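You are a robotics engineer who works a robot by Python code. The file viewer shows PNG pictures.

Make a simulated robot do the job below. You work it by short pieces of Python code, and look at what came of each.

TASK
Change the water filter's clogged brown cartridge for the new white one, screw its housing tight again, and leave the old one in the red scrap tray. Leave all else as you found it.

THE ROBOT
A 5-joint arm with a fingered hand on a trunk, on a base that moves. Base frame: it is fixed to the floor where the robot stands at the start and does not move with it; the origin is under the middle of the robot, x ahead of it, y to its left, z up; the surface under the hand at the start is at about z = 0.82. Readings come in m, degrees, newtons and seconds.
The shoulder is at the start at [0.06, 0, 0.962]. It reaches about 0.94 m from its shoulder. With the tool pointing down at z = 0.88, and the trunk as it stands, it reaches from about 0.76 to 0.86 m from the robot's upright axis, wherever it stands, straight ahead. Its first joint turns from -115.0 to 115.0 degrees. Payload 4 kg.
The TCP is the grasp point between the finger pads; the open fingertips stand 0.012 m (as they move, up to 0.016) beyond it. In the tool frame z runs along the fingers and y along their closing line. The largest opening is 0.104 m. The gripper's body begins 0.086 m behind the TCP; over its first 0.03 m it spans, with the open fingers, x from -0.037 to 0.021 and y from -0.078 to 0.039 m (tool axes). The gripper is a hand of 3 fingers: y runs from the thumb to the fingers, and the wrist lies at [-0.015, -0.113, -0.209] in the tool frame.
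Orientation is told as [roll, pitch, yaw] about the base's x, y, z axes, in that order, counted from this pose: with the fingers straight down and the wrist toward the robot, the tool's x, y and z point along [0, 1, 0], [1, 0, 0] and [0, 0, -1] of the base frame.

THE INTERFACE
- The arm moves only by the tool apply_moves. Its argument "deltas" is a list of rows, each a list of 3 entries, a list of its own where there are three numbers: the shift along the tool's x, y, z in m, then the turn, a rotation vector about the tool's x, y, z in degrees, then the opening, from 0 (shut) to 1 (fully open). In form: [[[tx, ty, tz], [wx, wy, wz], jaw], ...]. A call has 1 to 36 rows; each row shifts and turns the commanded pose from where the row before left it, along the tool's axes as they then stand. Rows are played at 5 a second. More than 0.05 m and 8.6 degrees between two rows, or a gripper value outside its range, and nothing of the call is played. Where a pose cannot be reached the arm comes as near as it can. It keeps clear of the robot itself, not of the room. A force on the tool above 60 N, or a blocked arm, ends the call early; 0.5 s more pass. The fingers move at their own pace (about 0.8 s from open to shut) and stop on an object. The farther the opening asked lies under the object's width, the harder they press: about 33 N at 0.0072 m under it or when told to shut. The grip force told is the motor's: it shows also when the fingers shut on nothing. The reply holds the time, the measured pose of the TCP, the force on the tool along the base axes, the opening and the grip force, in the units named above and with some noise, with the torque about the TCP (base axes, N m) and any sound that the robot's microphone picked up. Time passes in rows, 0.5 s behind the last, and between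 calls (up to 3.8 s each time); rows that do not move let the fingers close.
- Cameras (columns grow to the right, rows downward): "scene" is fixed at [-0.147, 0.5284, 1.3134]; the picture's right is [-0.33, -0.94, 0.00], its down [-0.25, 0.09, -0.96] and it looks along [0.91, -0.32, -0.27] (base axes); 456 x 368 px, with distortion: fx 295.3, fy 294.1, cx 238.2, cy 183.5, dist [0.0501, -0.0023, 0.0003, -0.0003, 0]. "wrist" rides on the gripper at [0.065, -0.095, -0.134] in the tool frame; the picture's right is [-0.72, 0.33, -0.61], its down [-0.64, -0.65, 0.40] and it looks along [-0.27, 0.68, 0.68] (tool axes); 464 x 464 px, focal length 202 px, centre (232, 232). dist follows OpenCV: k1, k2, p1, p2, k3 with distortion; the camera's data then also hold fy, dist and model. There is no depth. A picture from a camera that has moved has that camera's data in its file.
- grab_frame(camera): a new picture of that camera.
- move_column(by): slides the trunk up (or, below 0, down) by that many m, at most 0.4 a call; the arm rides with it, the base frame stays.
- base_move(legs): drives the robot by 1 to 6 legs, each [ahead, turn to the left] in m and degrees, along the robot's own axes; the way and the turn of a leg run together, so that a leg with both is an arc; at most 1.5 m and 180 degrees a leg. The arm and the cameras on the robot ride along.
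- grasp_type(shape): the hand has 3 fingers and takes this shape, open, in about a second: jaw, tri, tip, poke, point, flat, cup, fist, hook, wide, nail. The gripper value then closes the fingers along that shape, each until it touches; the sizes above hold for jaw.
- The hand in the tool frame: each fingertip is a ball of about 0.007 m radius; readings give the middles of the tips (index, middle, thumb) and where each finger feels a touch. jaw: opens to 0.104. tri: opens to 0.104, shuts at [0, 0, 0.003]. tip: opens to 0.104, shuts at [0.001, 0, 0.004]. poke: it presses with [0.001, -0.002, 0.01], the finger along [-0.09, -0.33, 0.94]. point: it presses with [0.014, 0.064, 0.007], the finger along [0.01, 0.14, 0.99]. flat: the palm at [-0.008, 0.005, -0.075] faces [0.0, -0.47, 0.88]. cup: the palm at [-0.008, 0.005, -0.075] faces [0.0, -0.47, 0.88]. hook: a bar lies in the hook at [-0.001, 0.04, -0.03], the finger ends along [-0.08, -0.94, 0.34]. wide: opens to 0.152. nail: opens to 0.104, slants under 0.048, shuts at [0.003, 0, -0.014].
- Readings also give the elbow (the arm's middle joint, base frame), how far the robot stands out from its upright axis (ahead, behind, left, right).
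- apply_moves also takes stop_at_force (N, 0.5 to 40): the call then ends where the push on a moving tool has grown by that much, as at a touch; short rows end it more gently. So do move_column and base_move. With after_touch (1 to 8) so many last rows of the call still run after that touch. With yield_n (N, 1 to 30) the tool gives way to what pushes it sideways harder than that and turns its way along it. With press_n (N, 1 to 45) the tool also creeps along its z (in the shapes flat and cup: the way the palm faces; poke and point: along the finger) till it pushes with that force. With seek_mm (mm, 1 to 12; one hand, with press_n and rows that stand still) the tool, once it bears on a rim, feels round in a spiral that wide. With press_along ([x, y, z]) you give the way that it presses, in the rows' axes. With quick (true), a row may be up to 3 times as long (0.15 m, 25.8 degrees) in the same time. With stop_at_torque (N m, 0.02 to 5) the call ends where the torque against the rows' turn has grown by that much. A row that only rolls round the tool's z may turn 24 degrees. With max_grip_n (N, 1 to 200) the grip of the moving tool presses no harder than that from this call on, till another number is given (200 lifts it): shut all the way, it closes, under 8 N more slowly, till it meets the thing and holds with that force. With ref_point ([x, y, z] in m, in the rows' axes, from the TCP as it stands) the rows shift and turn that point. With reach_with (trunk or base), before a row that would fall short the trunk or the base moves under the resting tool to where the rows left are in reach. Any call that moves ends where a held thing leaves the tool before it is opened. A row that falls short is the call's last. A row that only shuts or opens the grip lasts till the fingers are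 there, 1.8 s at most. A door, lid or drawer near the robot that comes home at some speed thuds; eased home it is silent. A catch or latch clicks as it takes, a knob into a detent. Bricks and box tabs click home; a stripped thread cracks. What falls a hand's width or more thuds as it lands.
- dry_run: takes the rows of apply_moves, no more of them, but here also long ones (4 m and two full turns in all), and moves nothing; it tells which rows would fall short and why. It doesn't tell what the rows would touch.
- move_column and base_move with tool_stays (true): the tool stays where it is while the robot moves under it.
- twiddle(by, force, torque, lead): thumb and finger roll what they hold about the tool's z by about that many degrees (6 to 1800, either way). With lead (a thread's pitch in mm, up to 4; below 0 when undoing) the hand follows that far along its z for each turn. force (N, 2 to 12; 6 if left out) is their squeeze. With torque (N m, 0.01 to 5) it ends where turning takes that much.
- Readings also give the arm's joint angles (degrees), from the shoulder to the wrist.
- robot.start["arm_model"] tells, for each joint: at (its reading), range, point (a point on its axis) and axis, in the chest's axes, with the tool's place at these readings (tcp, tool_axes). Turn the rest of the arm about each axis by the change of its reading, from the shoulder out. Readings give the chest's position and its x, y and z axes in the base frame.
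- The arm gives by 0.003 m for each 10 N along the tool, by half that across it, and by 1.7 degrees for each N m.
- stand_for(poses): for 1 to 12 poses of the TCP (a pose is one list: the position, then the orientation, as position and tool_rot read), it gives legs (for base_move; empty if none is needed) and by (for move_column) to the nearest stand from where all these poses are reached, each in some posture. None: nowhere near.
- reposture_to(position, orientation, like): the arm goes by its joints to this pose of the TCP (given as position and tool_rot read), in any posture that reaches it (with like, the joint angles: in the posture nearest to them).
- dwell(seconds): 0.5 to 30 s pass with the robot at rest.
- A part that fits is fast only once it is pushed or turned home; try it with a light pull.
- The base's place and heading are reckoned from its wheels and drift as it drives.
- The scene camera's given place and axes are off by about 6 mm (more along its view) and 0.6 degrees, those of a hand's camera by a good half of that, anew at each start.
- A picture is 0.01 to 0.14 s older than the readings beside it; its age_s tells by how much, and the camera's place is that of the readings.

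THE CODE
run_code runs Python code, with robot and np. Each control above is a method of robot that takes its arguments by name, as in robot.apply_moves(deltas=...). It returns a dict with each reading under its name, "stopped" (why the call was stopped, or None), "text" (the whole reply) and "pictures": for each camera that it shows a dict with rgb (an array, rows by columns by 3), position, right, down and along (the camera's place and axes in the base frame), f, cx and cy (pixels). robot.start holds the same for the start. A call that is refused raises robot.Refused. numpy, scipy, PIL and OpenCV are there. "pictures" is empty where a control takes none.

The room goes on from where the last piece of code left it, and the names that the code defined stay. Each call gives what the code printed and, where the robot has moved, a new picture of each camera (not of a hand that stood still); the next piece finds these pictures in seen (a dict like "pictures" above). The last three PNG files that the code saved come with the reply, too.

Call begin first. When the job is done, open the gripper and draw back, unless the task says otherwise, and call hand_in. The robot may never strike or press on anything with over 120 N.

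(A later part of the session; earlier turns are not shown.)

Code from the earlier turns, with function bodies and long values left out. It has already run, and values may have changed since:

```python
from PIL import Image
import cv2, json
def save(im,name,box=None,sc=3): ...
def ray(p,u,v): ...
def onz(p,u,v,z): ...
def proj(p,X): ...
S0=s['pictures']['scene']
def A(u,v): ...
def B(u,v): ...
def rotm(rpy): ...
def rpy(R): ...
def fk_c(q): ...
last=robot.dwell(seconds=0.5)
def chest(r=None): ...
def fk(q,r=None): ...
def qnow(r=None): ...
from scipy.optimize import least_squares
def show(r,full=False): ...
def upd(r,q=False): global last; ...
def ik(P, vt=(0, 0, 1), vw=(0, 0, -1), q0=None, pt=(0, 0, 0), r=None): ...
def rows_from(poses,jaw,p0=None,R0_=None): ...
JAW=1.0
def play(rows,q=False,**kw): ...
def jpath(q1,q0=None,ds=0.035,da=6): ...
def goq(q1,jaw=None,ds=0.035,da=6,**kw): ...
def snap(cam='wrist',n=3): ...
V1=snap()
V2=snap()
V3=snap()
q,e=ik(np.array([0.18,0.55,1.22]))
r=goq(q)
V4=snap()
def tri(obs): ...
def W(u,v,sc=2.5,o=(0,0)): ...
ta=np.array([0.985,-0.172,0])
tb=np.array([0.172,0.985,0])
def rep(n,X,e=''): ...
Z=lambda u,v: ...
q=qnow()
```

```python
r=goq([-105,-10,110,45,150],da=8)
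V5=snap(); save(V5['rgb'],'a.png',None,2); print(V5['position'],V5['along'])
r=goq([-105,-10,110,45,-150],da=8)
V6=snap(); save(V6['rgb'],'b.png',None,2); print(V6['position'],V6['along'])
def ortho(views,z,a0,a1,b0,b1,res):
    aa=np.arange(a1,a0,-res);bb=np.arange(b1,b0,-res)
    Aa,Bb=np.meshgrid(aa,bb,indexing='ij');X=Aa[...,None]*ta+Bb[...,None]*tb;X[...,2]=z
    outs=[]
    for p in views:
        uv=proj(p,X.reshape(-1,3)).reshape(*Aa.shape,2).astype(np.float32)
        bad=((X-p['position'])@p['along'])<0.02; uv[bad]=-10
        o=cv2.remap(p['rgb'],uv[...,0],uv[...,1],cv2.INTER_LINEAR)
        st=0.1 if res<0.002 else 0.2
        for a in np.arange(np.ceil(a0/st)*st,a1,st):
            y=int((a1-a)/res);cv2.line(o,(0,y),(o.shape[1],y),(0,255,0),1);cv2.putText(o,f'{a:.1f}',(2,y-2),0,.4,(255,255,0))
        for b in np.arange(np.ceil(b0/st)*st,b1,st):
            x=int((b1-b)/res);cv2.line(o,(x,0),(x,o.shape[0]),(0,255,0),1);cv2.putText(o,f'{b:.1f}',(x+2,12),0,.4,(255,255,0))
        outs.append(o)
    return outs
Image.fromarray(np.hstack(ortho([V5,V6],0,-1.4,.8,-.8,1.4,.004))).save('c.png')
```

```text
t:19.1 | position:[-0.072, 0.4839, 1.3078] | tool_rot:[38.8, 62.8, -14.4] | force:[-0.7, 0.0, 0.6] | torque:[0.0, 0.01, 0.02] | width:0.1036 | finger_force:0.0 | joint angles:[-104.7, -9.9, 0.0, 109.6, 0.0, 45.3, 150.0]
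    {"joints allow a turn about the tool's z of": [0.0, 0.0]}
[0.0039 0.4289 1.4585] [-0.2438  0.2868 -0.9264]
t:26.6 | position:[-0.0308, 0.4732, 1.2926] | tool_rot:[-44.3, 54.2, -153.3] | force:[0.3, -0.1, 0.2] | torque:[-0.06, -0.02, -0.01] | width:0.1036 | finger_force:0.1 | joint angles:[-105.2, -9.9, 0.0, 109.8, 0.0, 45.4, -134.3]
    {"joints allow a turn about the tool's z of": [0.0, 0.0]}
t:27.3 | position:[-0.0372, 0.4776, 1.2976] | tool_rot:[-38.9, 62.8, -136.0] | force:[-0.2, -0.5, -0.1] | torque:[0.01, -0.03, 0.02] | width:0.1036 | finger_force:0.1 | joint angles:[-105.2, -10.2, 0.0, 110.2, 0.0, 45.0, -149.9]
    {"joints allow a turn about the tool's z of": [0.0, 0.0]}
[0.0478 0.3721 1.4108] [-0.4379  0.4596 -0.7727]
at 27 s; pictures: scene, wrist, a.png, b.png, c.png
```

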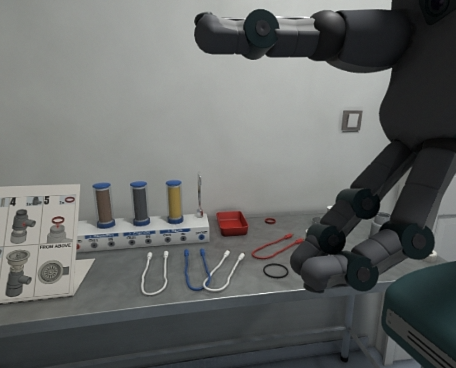

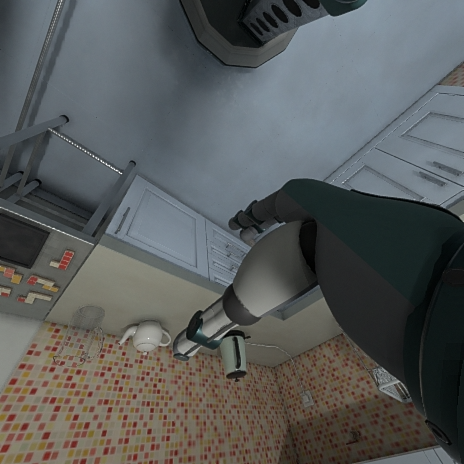

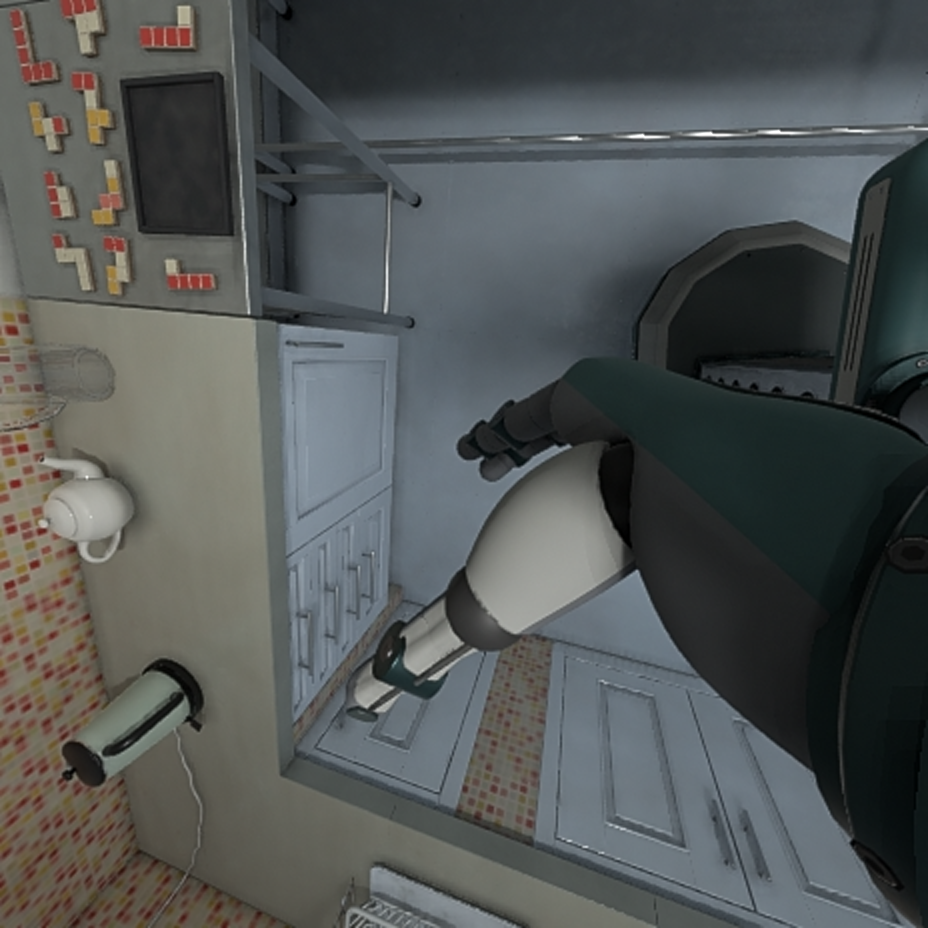

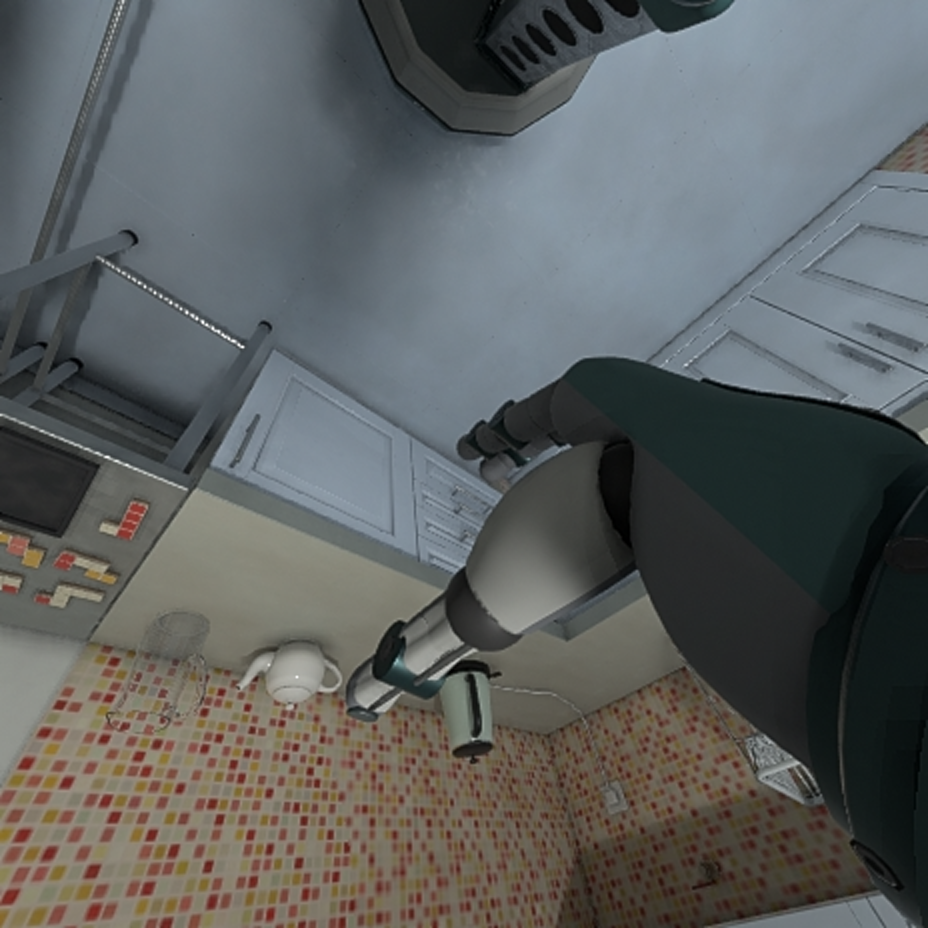

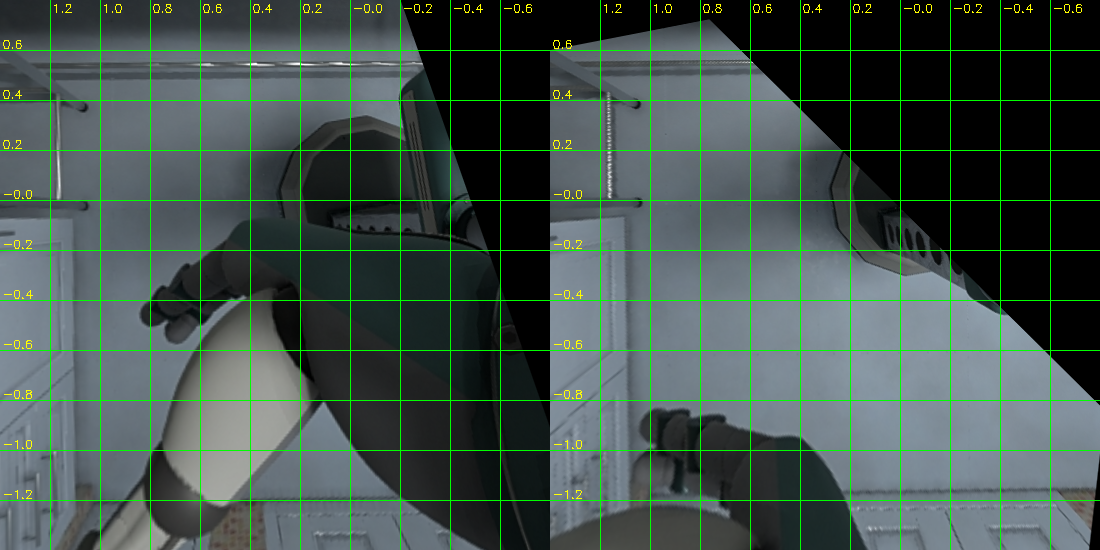

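```python
r=goq([-50,-10,110,45,-150],da=7)
r=goq([0,-10,110,43,0],da=8)
print(r['stands out'])
tg=0.08*ta+0.40*tb; x,y,h=r['robot x, y, heading']
ang=np.degrees(np.arctan2(tg[1]-y,tg[0]-x)); d=np.hypot(tg[0]-x,tg[1]-y); print(ang,d)
r=upd(robot.base_move(legs=[[0,ang-h],[d,0],[0,5-ang]])); print(r['text'])
```

```text
t:30.6 | position:[0.397, 0.3581, 1.2993] | tool_rot:[-39.0, 62.6, 169.1] | force:[0.0, 0.7, -0.3] | torque:[-0.01, -0.04, -0.01] | width:0.1036 | finger_force:0.0 | joint angles:[-50.5, -9.3, 0.0, 109.1, 0.0, 45.3, -149.6]
    {"joints allow a turn about the tool's z of": [0.0, 0.0]}
t:36.0 | position:[0.5066, 0.0112, 1.2717] | tool_rot:[-0.3, -0.4, -0.1] | force:[-0.1, 0.2, -0.1] | torque:[0.04, -0.02, -0.01] | width:0.1036 | finger_force:0.0 | joint angles:[0.5, -10.4, 0.0, 109.9, 0.0, 43.0, -0.6]
    {"joints allow a turn about the tool's z of": [0.0, 0.0]}
[0.582, 0.286, 0.326, 0.326]
68.87049775649123 0.41139917063601383
t:44.3 | position:[0.6592, 0.4526, 1.2725] | tool_rot:[-0.3, -0.4, 6.1] | force:[0.0, -0.9, 1.0] | torque:[0.02, 0.01, -0.02] | width:0.1036 | finger_force:0.0 | joint angles:[0.5, -10.3, 0.0, 109.9, 0.0, 43.0, -0.5]
t: 44.3
position: [0.6592, 0.4526, 1.2725]
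tool_rot: [-0.3, -0.4, 6.1]
force: [0.0, -0.9, 1.0]
torque: [0.02, 0.01, -0.02]
width: 0.1036
finger_force: 0.0
shape: jaw
fingertips: [[0.0059, 0.0579, 0.0028], [-0.0103, 0.0584, 0.0041], [-0.0007, -0.0586, 0.0013]]
joint angles: [0.5, -10.3, 0.0, 109.9, 0.0, 43.0, -0.5]
elbow: [0.1912, 0.3898, 1.5037]
trunk travel left (down, up): [-0.675, 0.315]
robot x, y, heading: [0.1543, 0.3866, 6.4]
stands out: [0.582, 0.286, 0.326, 0.326]
chest position: [0.1563, 0.3868, 1.1617]
chest axes: [[0.9941, 0.1083, 0.0001], [-0.1083, 0.9941, -0.0001], [-0.0001, 0.0001, 1.0]]
at 44 s; pictures: scene, wrist
```

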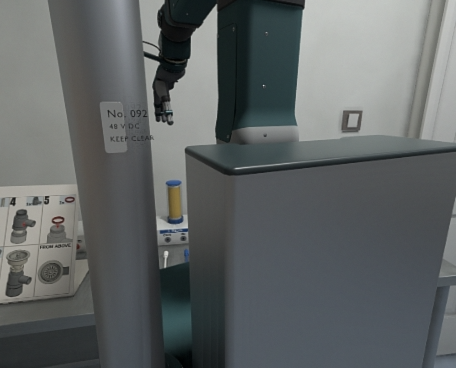

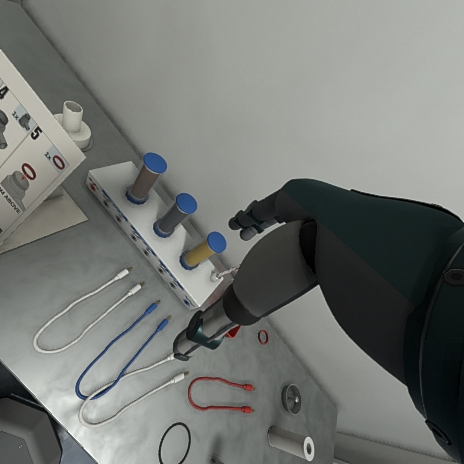

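```python
r=upd(robot.base_move(legs=[[0,18]])); print(r['robot x, y, heading'],r['chest position'],r['chest axes'])
```

```text
t:45.9 | position:[0.6146, 0.6022, 1.2714] | tool_rot:[-0.3, -0.4, 23.7] | force:[0.4, -0.2, -0.4] | torque:[-0.01, 0.0, 0.02] | width:0.1036 | finger_force:0.1 | joint angles:[0.6, -10.3, 0.0, 109.9, 0.0, 43.0, -0.6]
[0.1538, 0.3843, 23.8] [0.1564, 0.3867, 1.1617] [[0.9144, 0.4047, 0.0], [-0.4047, 0.9144, 0.0], [0.0, 0.0, 1.0]]
at 46 s; pictures: scene, wrist
```

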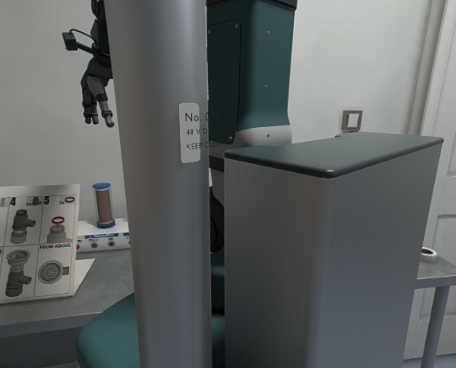

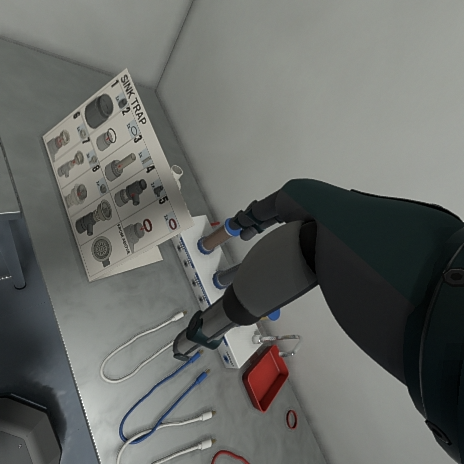

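```python
r=upd(robot.base_move(legs=[[0,6]])); print(r['robot x, y, heading'])
H=np.array([0.898,0.639,1.045])
def line(P,jaw=None,ds=0.03,vt=(0,0,1),vw=(0,0,-1),pt=(0,0,0),hold=0,q=False,**kw):
    q0=qnow(); p0,Rr=fk(q0); s0=p0+Rr@np.array(pt,float); P=np.array(P,float)
    v0=Rr@np.array(vt,float); v0/=np.linalg.norm(v0); vw=np.array(vw,float); vw/=np.linalg.norm(vw)
    n=max(1,int(np.ceil(np.linalg.norm(P-s0)/ds)),int(np.ceil(np.degrees(np.arccos(np.clip(v0@vw,-1,1)))/4)))
    ps=[];qq=q0
    for k in range(1,n+1):
        qq,e=ik(s0+(P-s0)*k/n,vt,v0+(vw-v0)*k/n,qq,pt); assert e<0.001,(k,e,qq)
        ps.append(fk(qq))
    ps+= [ps[-1]]*hold
    return play(rows_from(ps,JAW if jaw is None else jaw),q=q,**kw)
VS=[]
def look(name=None,sc=2.5,box=None):
    p=snap(); p['pose']=(np.array(last['position']),rotm(last['tool_rot'])); p['q']=qnow(); VS.append(p)
    if name: save(p['rgb'],name,box,sc)
    return p
line([0.80,0.53,1.2]); 
line([0.87,0.54,1.12]); look('a.png')
line([0.78,0.50,1.08]); look('b.png')
line([0.80,0.53,1.14]);
line([0.92,0.60,1.14]); look('c.png')
```

```text
t:46.9 | position:[0.5881, 0.6501, 1.271] | tool_rot:[-0.3, -0.4, 30.0] | force:[0.5, -0.3, 1.2] | torque:[-0.01, 0.01, -0.01] | width:0.1036 | finger_force:0.0 | joint angles:[0.6, -10.3, 0.0, 110.0, 0.0, 43.0, -0.6]
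[0.1558, 0.3873, 30.3]
t:49.2 | position:[0.7992, 0.5322, 1.2013] | tool_rot:[0.0, 0.2, 9.4] | force:[-0.1, -0.7, 0.2] | torque:[-0.02, -0.03, 0.02] | width:0.1036 | finger_force:0.1 | joint angles:[20.5, 17.6, 0.0, 88.4, 0.0, 37.2, 0.1]
    {"joints allow a turn about the tool's z of": [0.0, 0.0]}
t:50.5 | position:[0.8685, 0.5409, 1.1206] | tool_rot:[0.1, -0.3, 9.4] | force:[-0.8, -0.9, 0.3] | torque:[0.0, -0.04, -0.01] | width:0.1036 | finger_force:0.1 | joint angles:[20.7, 32.9, 0.0, 79.0, 0.0, 30.8, 0.0]
    {"joints allow a turn about the tool's z of": [0.0, 0.0]}
t:51.9 | position:[0.779, 0.4991, 1.0786] | tool_rot:[0.1, -0.1, 6.5] | force:[0.9, -0.1, -0.9] | torque:[0.0, 0.04, 0.02] | width:0.1038 | finger_force:0.0 | joint angles:[23.4, 20.6, 0.0, 105.5, 0.0, 16.9, 0.1]
    {"joints allow a turn about the tool's z of": [0.0, 0.0]}
t:52.9 | position:[0.801, 0.5282, 1.141] | tool_rot:[-0.2, 0.1, 9.4] | force:[0.4, 0.6, -0.3] | torque:[0.01, -0.01, -0.03] | width:0.1038 | finger_force:0.1 | joint angles:[20.8, 20.4, 0.0, 94.7, 0.0, 28.0, -0.3]
    {"joints allow a turn about the tool's z of": [0.0, 0.0]}
t:54.3 | position:[0.9146, 0.6025, 1.1403] | tool_rot:[0.3, 0.1, 13.1] | force:[-0.3, 0.0, -0.5] | torque:[-0.01, -0.01, -0.01] | width:0.1038 | finger_force:0.1 | joint angles:[16.6, 43.9, 0.0, 57.1, 0.0, 42.2, 0.4]
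    {"joints allow a turn about the tool's z of": [0.0, 0.0]}
at 54 s; pictures: scene, wrist, a.png, b.png, c.png
```

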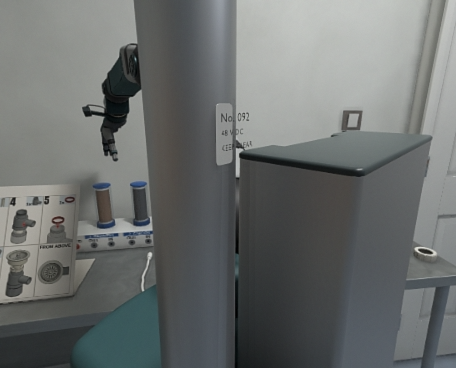

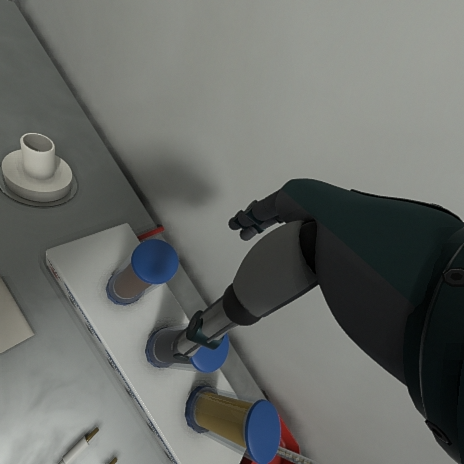

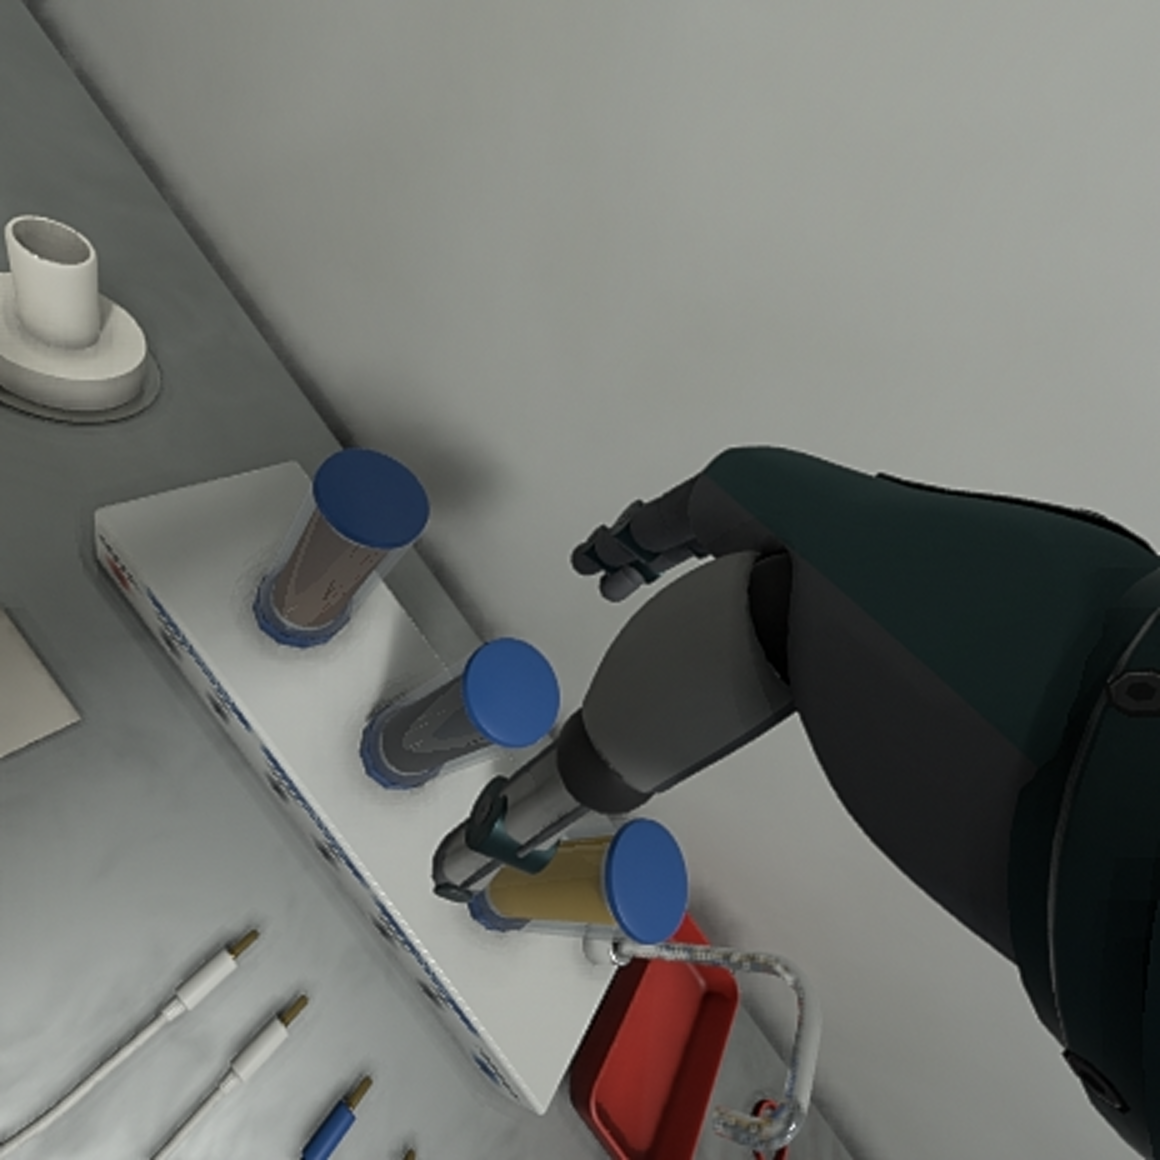

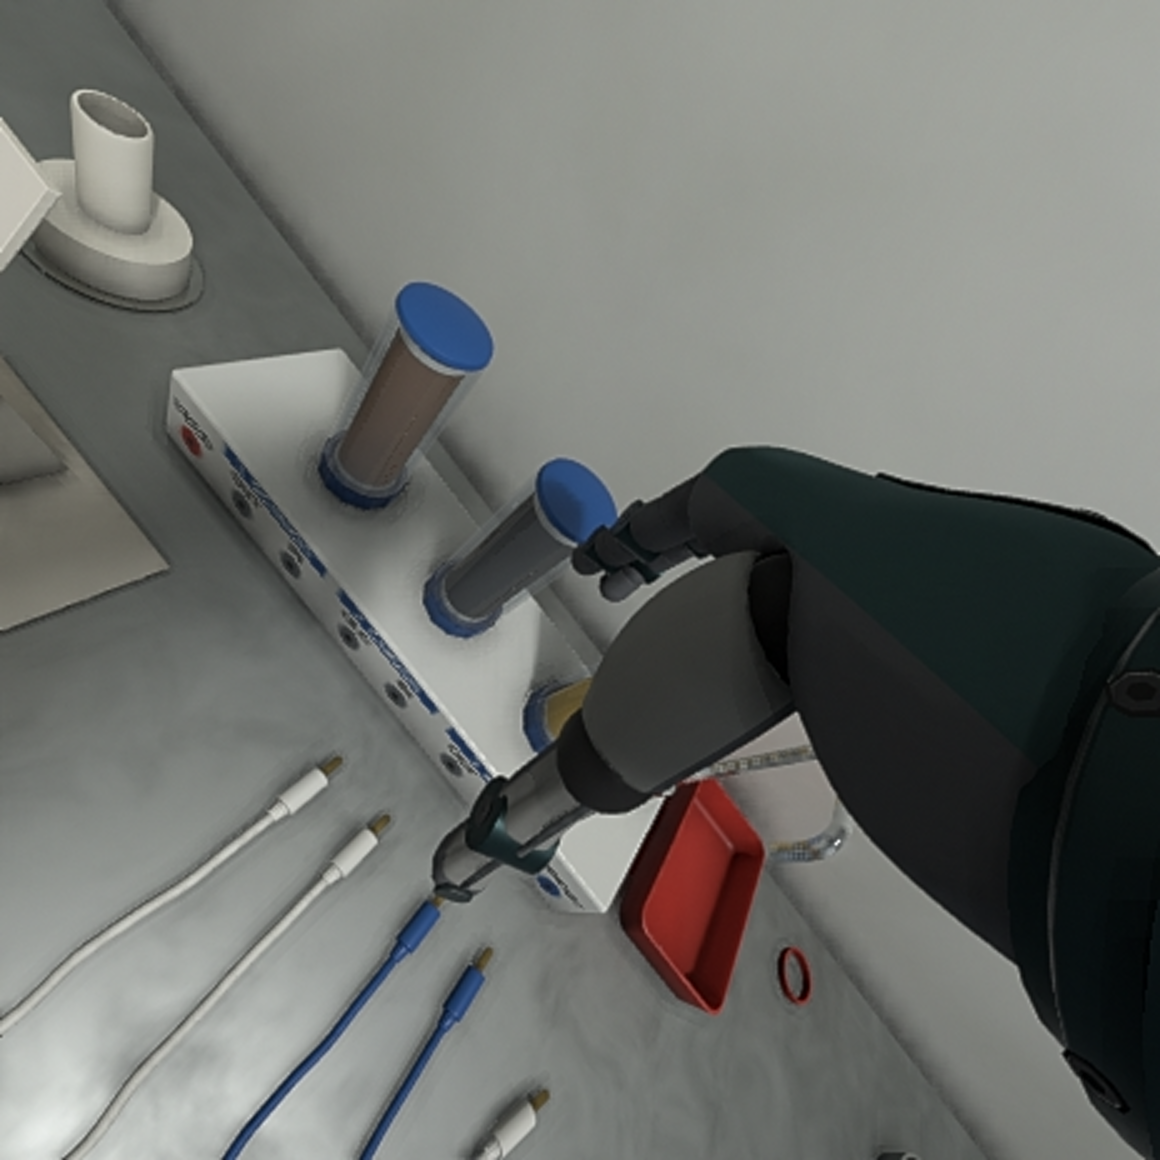

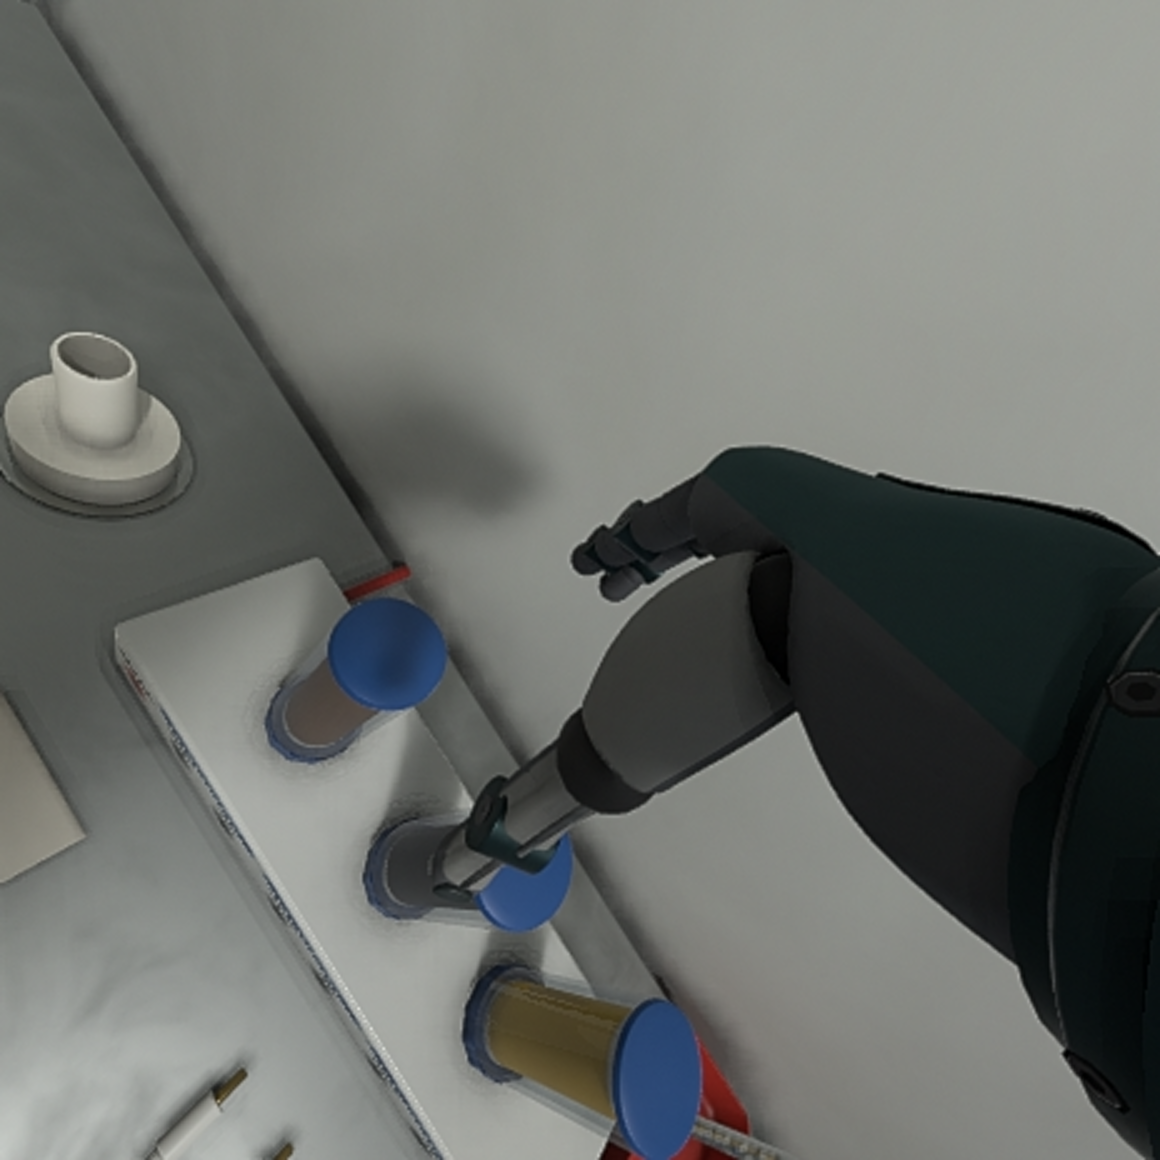

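```python
line([0.975,0.62,1.11],q=True); look('a.png',5,(40,170,270,400))
line([0.905,0.64,1.10],q=True); look('b.png')
line([0.84,0.58,1.09],q=True); look()
save(VS[1]['rgb'],'c.png',(50,100,230,280),7)
show(last)
```

```text
t:57.6 | position:[0.8401, 0.5816, 1.0891] | tool_rot:[0.1, -0.4, 13.0] | force:[0.7, 0.4, 0.5] | torque:[-0.01, -0.01, 0.02] | width:0.1038 | finger_force:0.1 | joint angles:[16.8, 31.1, 0.0, 87.1, 0.0, 24.5, 0.2]
    {"joints allow a turn about the tool's z of": [0.0, 0.0]}
at 58 s; pictures: scene, wrist, a.png, b.png, c.png
```

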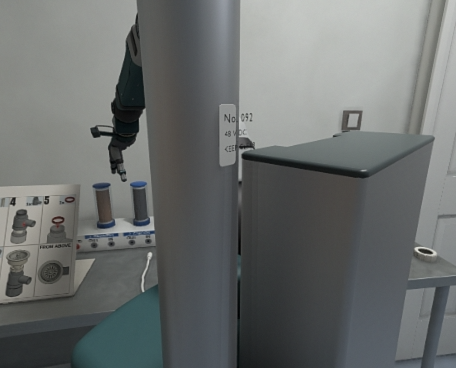

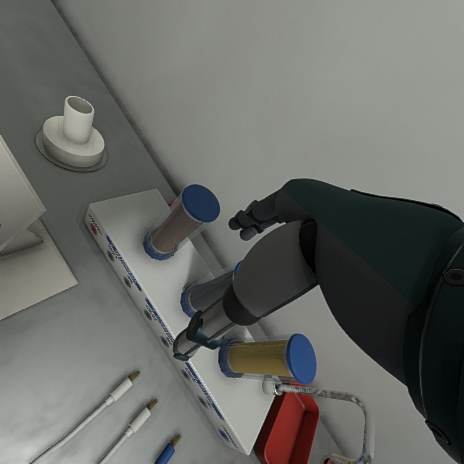

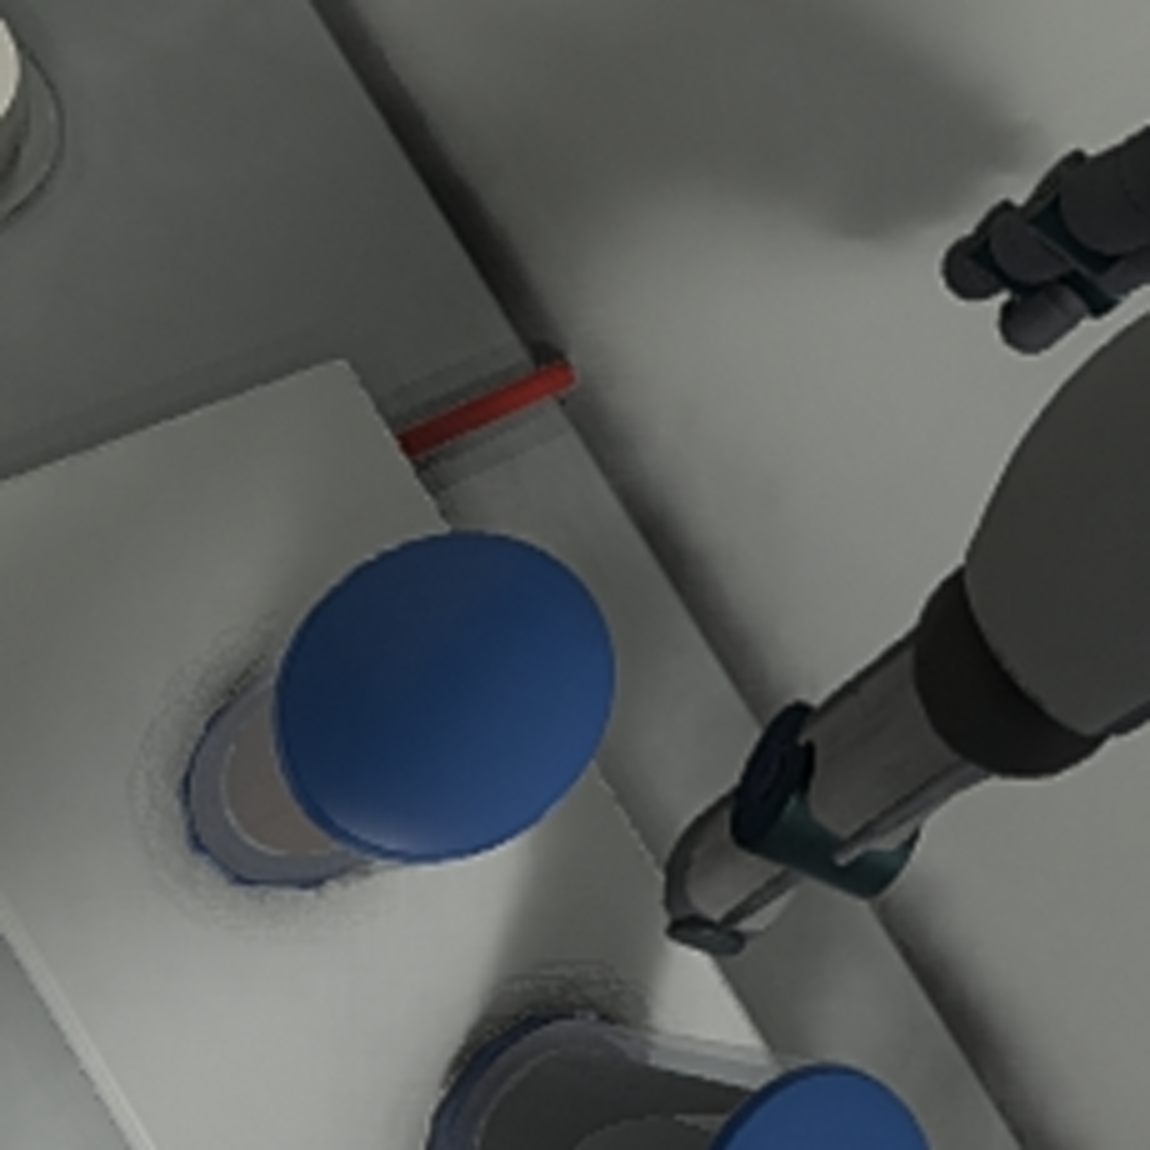

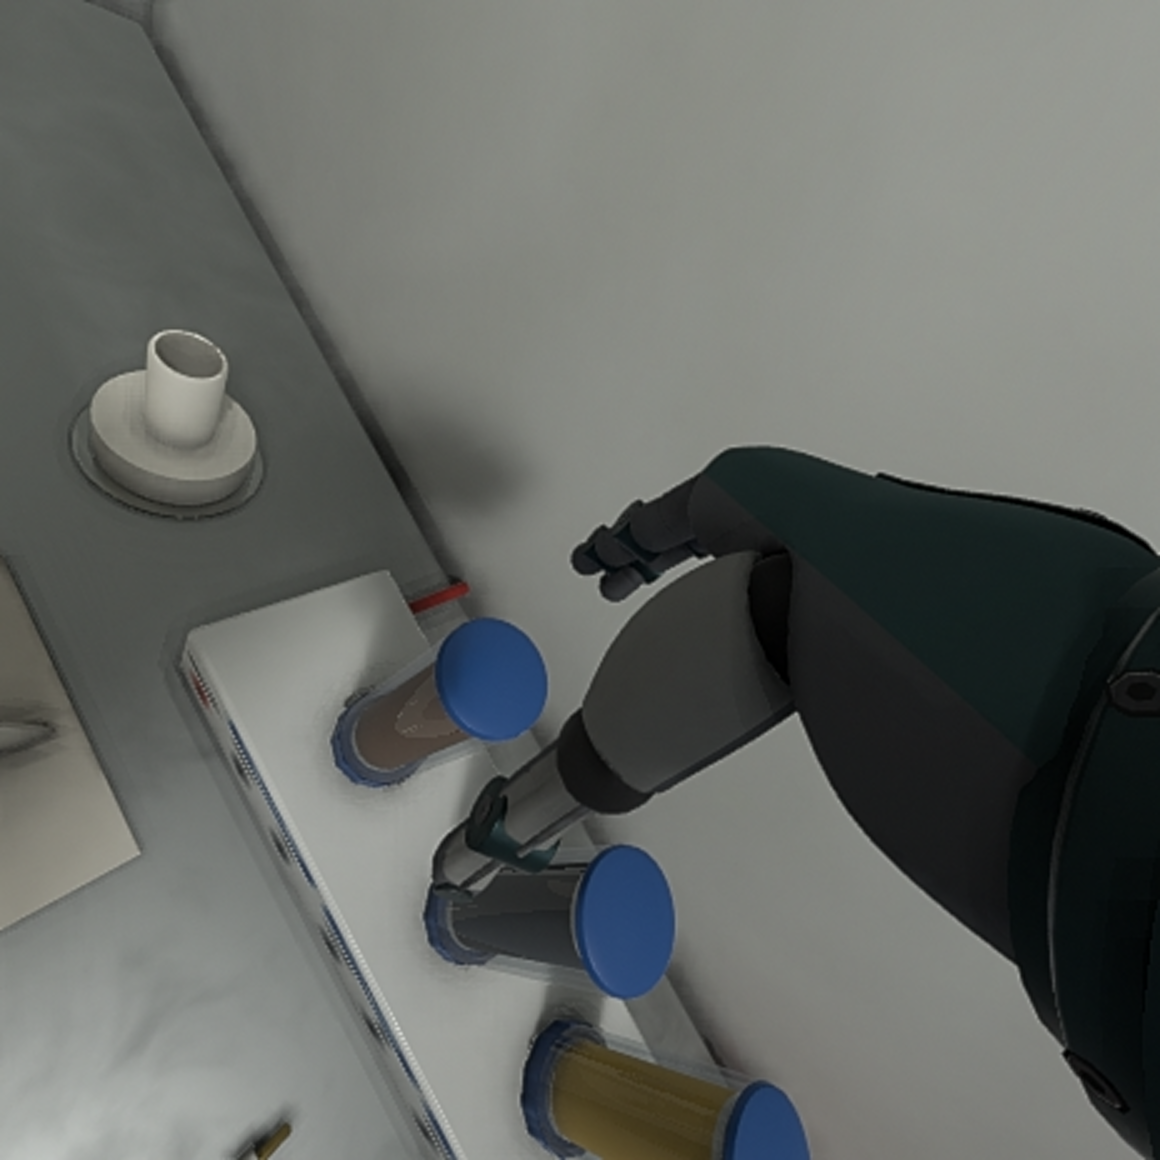

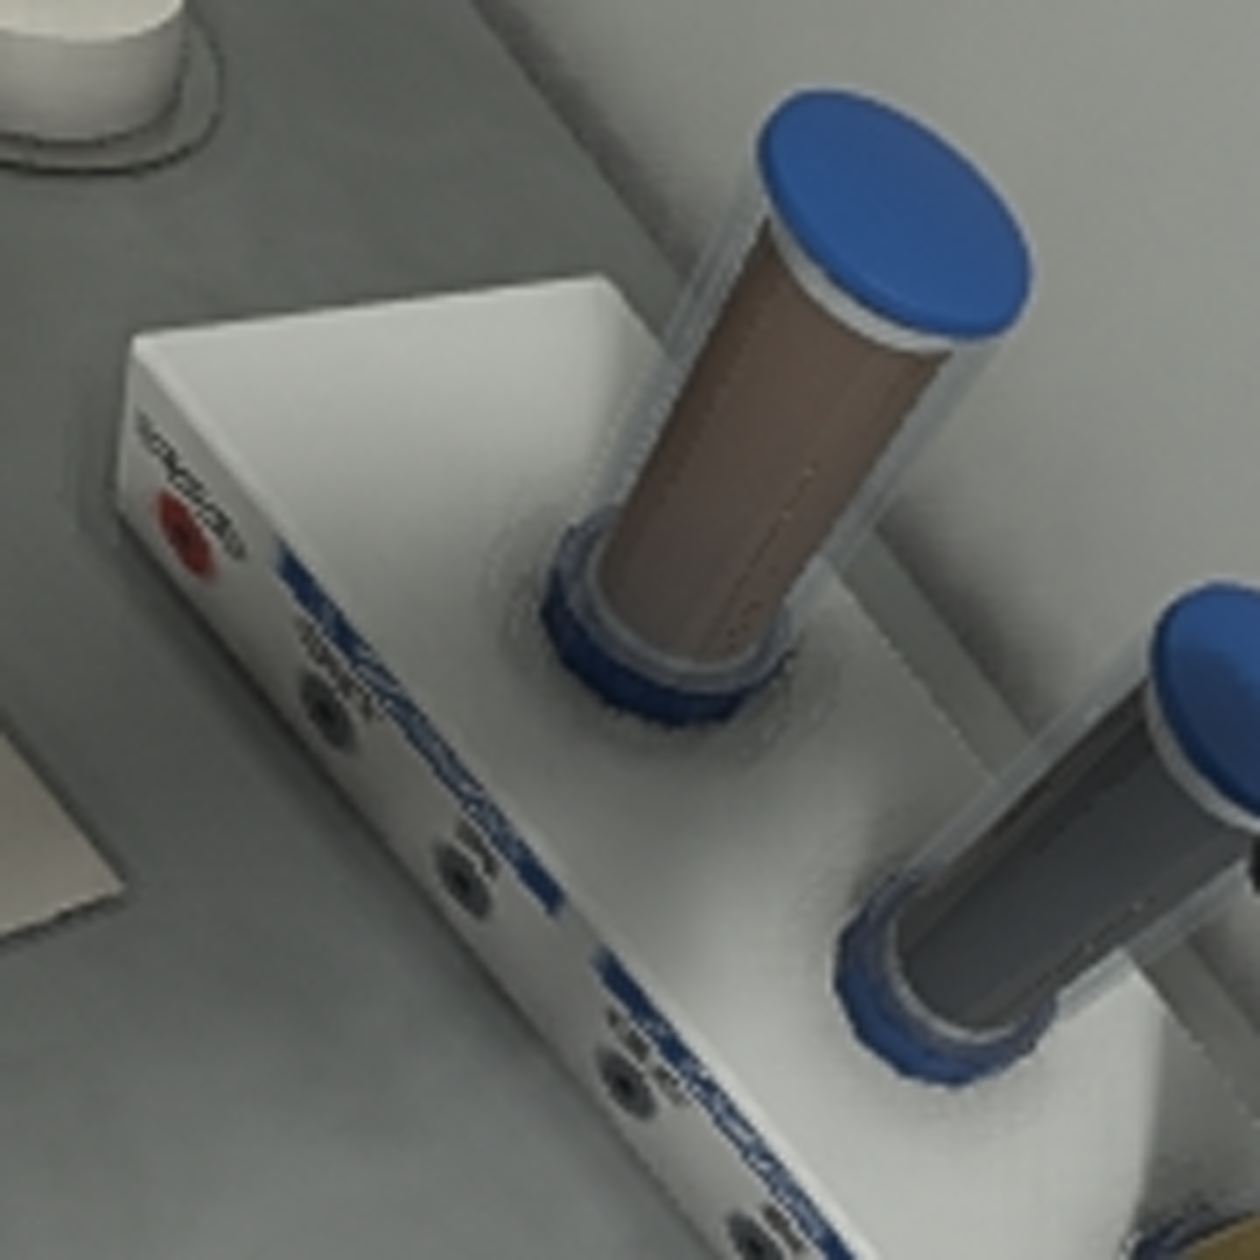

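```python
from scipy import ndimage as ndi
def samp(img,uv): return ndi.map_coordinates(img,[uv[:,1],uv[:,0]],order=1)
def cap_pts(p,C,rad=0.027):
    im=p['rgb'].astype(float); bl=(im[...,2]-im[...,0])/(im.sum(2)+30)
    c=proj(p,C)[0]; pts=[]
    m=bl>0.12; lab,n=ndi.label(m); l=lab[int(c[1]),int(c[0])]
    cy,cx=ndi.center_of_mass(lab==l)
    df=im[...,2]-im[...,0]
    for a in np.radians(np.arange(0,360,6)):
        t=np.arange(0,50,.1); uv=np.stack([cx+t*np.cos(a),cy+t*np.sin(a)],1)
        v=samp(bl,uv); i=np.argmax(v<0.1)
        d=samp(df,uv); th=(d[max(i-25,0)]+d[min(i+20,len(d)-1)])/2
        j=max(i-25,0)+np.argmax(d[max(i-25,0):]<th); pts.append(uv[j])
    return np.array(pts)
CP=[cap_pts(p,H) for p in VS]
def res(x,idx):
    out=[]
    for i in idx:
        X=np.array([onz(VS[i],u,v,x[2]) for u,v in CP[i]]); out.append(np.hypot(X[:,0]-x[0],X[:,1]-x[1])-x[3])
    return np.concatenate(out)
so=least_squares(res,[*H,.027],args=(range(len(VS)),),loss='soft_l1',f_scale=.0005); print(so.x,np.std(so.fun))
for i in range(len(VS)):
    s2=least_squares(lambda y:res([y[0],y[1],so.x[2],y[2]],[i]),[so.x[0],so.x[1],.027]); print(i,s2.x,np.std(s2.fun),VS[i]['position'])
# camera mount check from fingertips
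p=VS[-1]; P,R=p['pose']
print(R.T@(p['position']-P), proj(p,P+np.array(last['fingertips'])@R.T))
im=cv2.resize(p['rgb'],None,fx=8,fy=8,interpolation=cv2.INTER_CUBIC)
for t in last['fingertips']:
    X=P+R@np.array(t); u,v=proj(p,X)[0]; rr=.007*p['f']/((X-p['position'])@p['along'])
    cv2.circle(im,(int(u*8+3.5),int(v*8+3.5)),int(rr*8),(255,0,0),1)
Image.fromarray(im[200*8:370*8,150*8:290*8]).save('a.png')
```

```text
[0.9244 0.6487 1.0358 0.0286] 0.0013451440433107729
0 [0.9244 0.6485 0.0287] 0.0004526412824749174 [0.7631 0.5887 1.2541]
1 [0.9255 0.6512 0.0295] 0.000921349141954155 [0.6775 0.5541 1.2116]
2 [0.9249 0.6486 0.0285] 0.00031832827619356335 [0.8081 0.6422 1.2748]
3 [0.925  0.6477 0.0285] 0.0001641725006239696 [0.8668 0.662  1.2452]
4 [0.9242 0.6491 0.0284] 0.0003268658982299765 [0.7957 0.6753 1.2321]
5 [0.9219 0.6489 0.0281] 0.0004706700111623014 [0.7307 0.622  1.2218]
[ 0.0642 -0.0966 -0.1333] [[240.9452 223.8143]
 [250.8575 233.7896]
 [197.1311 338.2996]]
at 58 s; pictures: a.png
```

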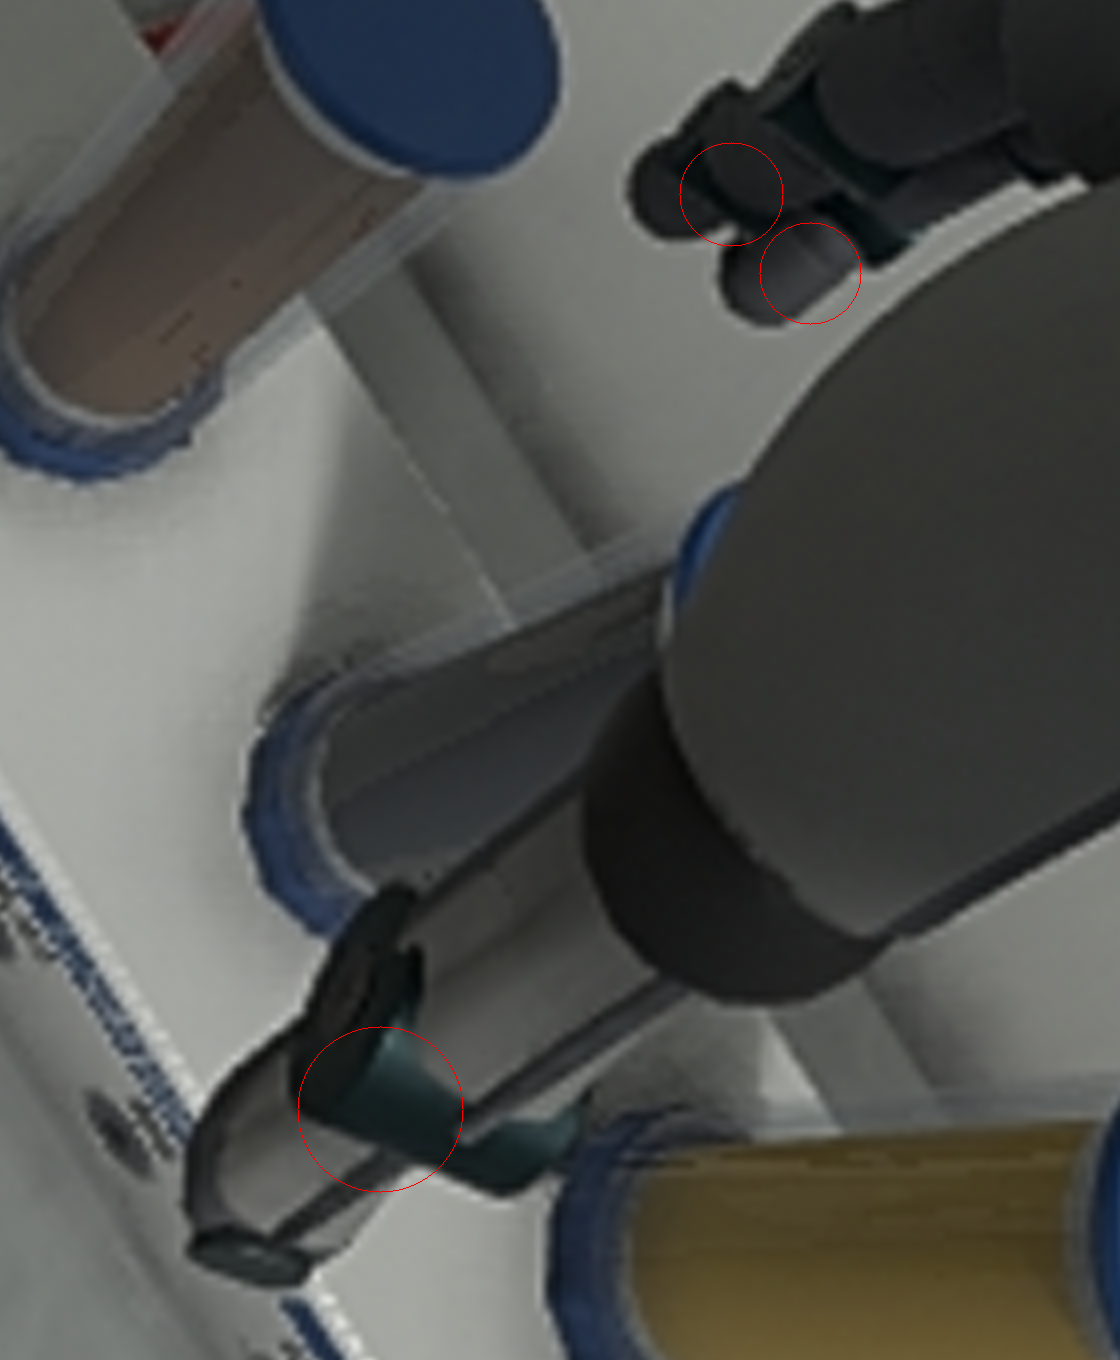

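```python
H=np.array([0.9244,0.6487,1.036])
CAMP=np.array([0.065,-0.095,-0.134]); CAMA=np.array([-0.27,0.68,0.68]);CAMR=np.array([-0.72,0.33,-0.61]);CAMD=np.array([-0.64,-0.65,0.40])
HP=np.array([[x,y,z] for x in(-.028,.024) for y in(-.068,.074) for z in(-.129,.016)]+[CAMP+np.array(d)*.03 for d in np.vstack([np.eye(3),-np.eye(3)])])
def camview(q,X):
    p,R=fk(q); d=R.T@(X-p)-CAMP
    return 232+202*(d@CAMR)/(d@CAMA),232+202*(d@CAMD)/(d@CAMA),d@CAMA
def clear(q):
    p,R=fk(q); X=p+HP@R.T; return X[:,2].min(),(X@ta).max()
rng=np.random.default_rng(0)
plan=[]
for roll,pitch in [(0,125),(40,140),(80,165),(120,175),(160,180),(120,150),(60,178),(0,178),(-50,175),(-100,178),(-150,180),(-90,155),(-40,140)]:
    best=None
    for t in range(1500):
        q=np.array([rng.uniform(0,28),rng.uniform(5,70),rng.uniform(20,100),0,roll]); q[3]=pitch-q[1]-q[2]
        if abs(q[3])>105: continue
        u,v,dd=camview(q,H); zmin,amax=clear(q)
        if dd<0.1 or zmin<1.135 or amax>0.89: continue
        if not(50<u<190 and 60<v<290): continue
        sc=dd+0.0003*np.hypot(u-160,v-190)
        if best is None or sc<best[0]: best=(sc,q,u,v,dd,zmin,amax)
    print(roll,pitch,None if best is None else best[1:])
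    if best: plan.append(best[1])
```

```text
0 125 (array([21.4807, 28.6288, 83.0387, 13.3325,  0.    ]), np.float64(79.93781750236715), np.float64(261.059043292925), np.float64(0.2344545663336313), np.float64(1.1453525237310165), np.float64(0.8837613005742262))
40 140 (array([27.9999, 25.3977, 84.0022, 30.6   , 40.    ]), np.float64(71.52165331740795), np.float64(283.674760950557), np.float64(0.26635498542228947), np.float64(1.1472181862373143), np.float64(0.8550729643017304))
80 165 (array([19.1703, 17.5964, 86.9512, 60.4524, 80.    ]), np.float64(115.2104934304259), np.float64(199.69426024369915), np.float64(0.3227605588906373), np.float64(1.1356741153578345), np.float64(0.719035560748592))
120 175 (array([ 11.9707,  34.0226,  60.7719,  80.2055, 120.    ]), np.float64(131.33574240608317), np.float64(217.36028769370517), np.float64(0.3037563604759204), np.float64(1.1365321162261974), np.float64(0.75978180472032))
160 180 (array([  0.8371,  55.5283,  23.3004, 101.1713, 160.    ]), np.float64(113.49268610723432), np.float64(178.82573355922472), np.float64(0.28002339018228023), np.float64(1.1356680600874842), np.float64(0.7417189147729044))
120 150 (array([ 13.1544,  13.7596,  95.0763,  41.164 , 120.    ]), np.float64(178.67596210741476), np.float64(233.22595006038998), np.float64(0.3784279018278875), np.float64(1.1407589332084707), np.float64(0.7141276657836674))
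60 178 (array([21.2962, 47.5431, 38.0303, 92.4266, 60.    ]), np.float64(121.32135448352201), np.float64(196.5030288366309), np.float64(0.2873885047165798), np.float64(1.1352607167309385), np.float64(0.8347848480189817))
0 178 (array([27.5952, 50.4184, 31.3733, 96.2083,  0.    ]), np.float64(155.34686097209652), np.float64(106.72492413190156), np.float64(0.2988774896978229), np.float64(1.1448122138463672), np.float64(0.8578131750380651))
-50 175 None
-100 178 None
-150 180 None
-90 155 (array([  0.4483,  53.3867,  27.3024,  74.3109, -90.    ]), np.float64(116.9882660206556), np.float64(280.5868571931678), np.float64(0.29520221816766873), np.float64(1.1465765874922036), np.float64(0.7661708581349711))
-40 140 (array([ 17.0335,  40.8467,  58.5112,  40.6421, -40.    ]), np.float64(141.35523959437504), np.float64(202.45527776997693), np.float64(0.2544761099174949), np.float64(1.1398217186439092), np.float64(0.8790627534806759))
at 58 s; pictures: none, as the robot has not moved
```

```python
line([0.84,0.58,1.16],q=True)
for q1 in plan:
    q0=qnow(); cl=np.array([clear(q0+(q1-q0)*t) for t in np.linspace(0,1,20)])
    if cl[:,0].min()<1.115 or cl[:,1].max()>0.9: print('skip',cl[:,0].min(),cl[:,1].max()); continue
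    r=goq(q1,da=7,q=True); 
    if r['stopped']: show(r); break
    upd(robot.dwell(seconds=0.5),True); look(); print(np.round(qnow()-q1,1),last['force'])
print(len(VS))
ims=[p['rgb'] for p in VS[6:]]
while len(ims)<12: ims.append(ims[0]*0)
Image.fromarray(np.vstack([np.hstack(ims[i:i+4]) for i in (0,4,8)])).save('a.png')
```

```text
[-0.2  0.4 -0.6  0.5 -0.1] [0.0, -0.3, 0.2]
[ 0.   0.  -0.1 -0.   0.2] [0.5, -0.6, 0.7]
[-0.1 -0.1  0.3 -0.3  0. ] [0.6, -0.1, -0.6]
[ 0.  -0.   0.3 -0.2 -0.1] [-0.8, -0.2, 0.0]
[-0.   2.6 -5.2  2.5  0.2] [-0.7, -0.3, -0.1]
[-0.1 -0.5  0.5 -0.2  0.2] [-0.1, 1.1, 0.1]
[ 0.2  1.  -1.8  1.1 -0.3] [0.0, 0.0, 0.3]
[-0.1 -1.1  2.2 -1.2  0.1] [-0.5, 0.0, 0.0]
[ 0.1  1.3 -2.2  0.8 -0.2] [0.1, -0.1, 0.0]
[-0.  -0.4  0.5 -0.   0.2] [0.2, 0.4, 0.4]
16
at 84 s; pictures: scene, wrist, a.png
```

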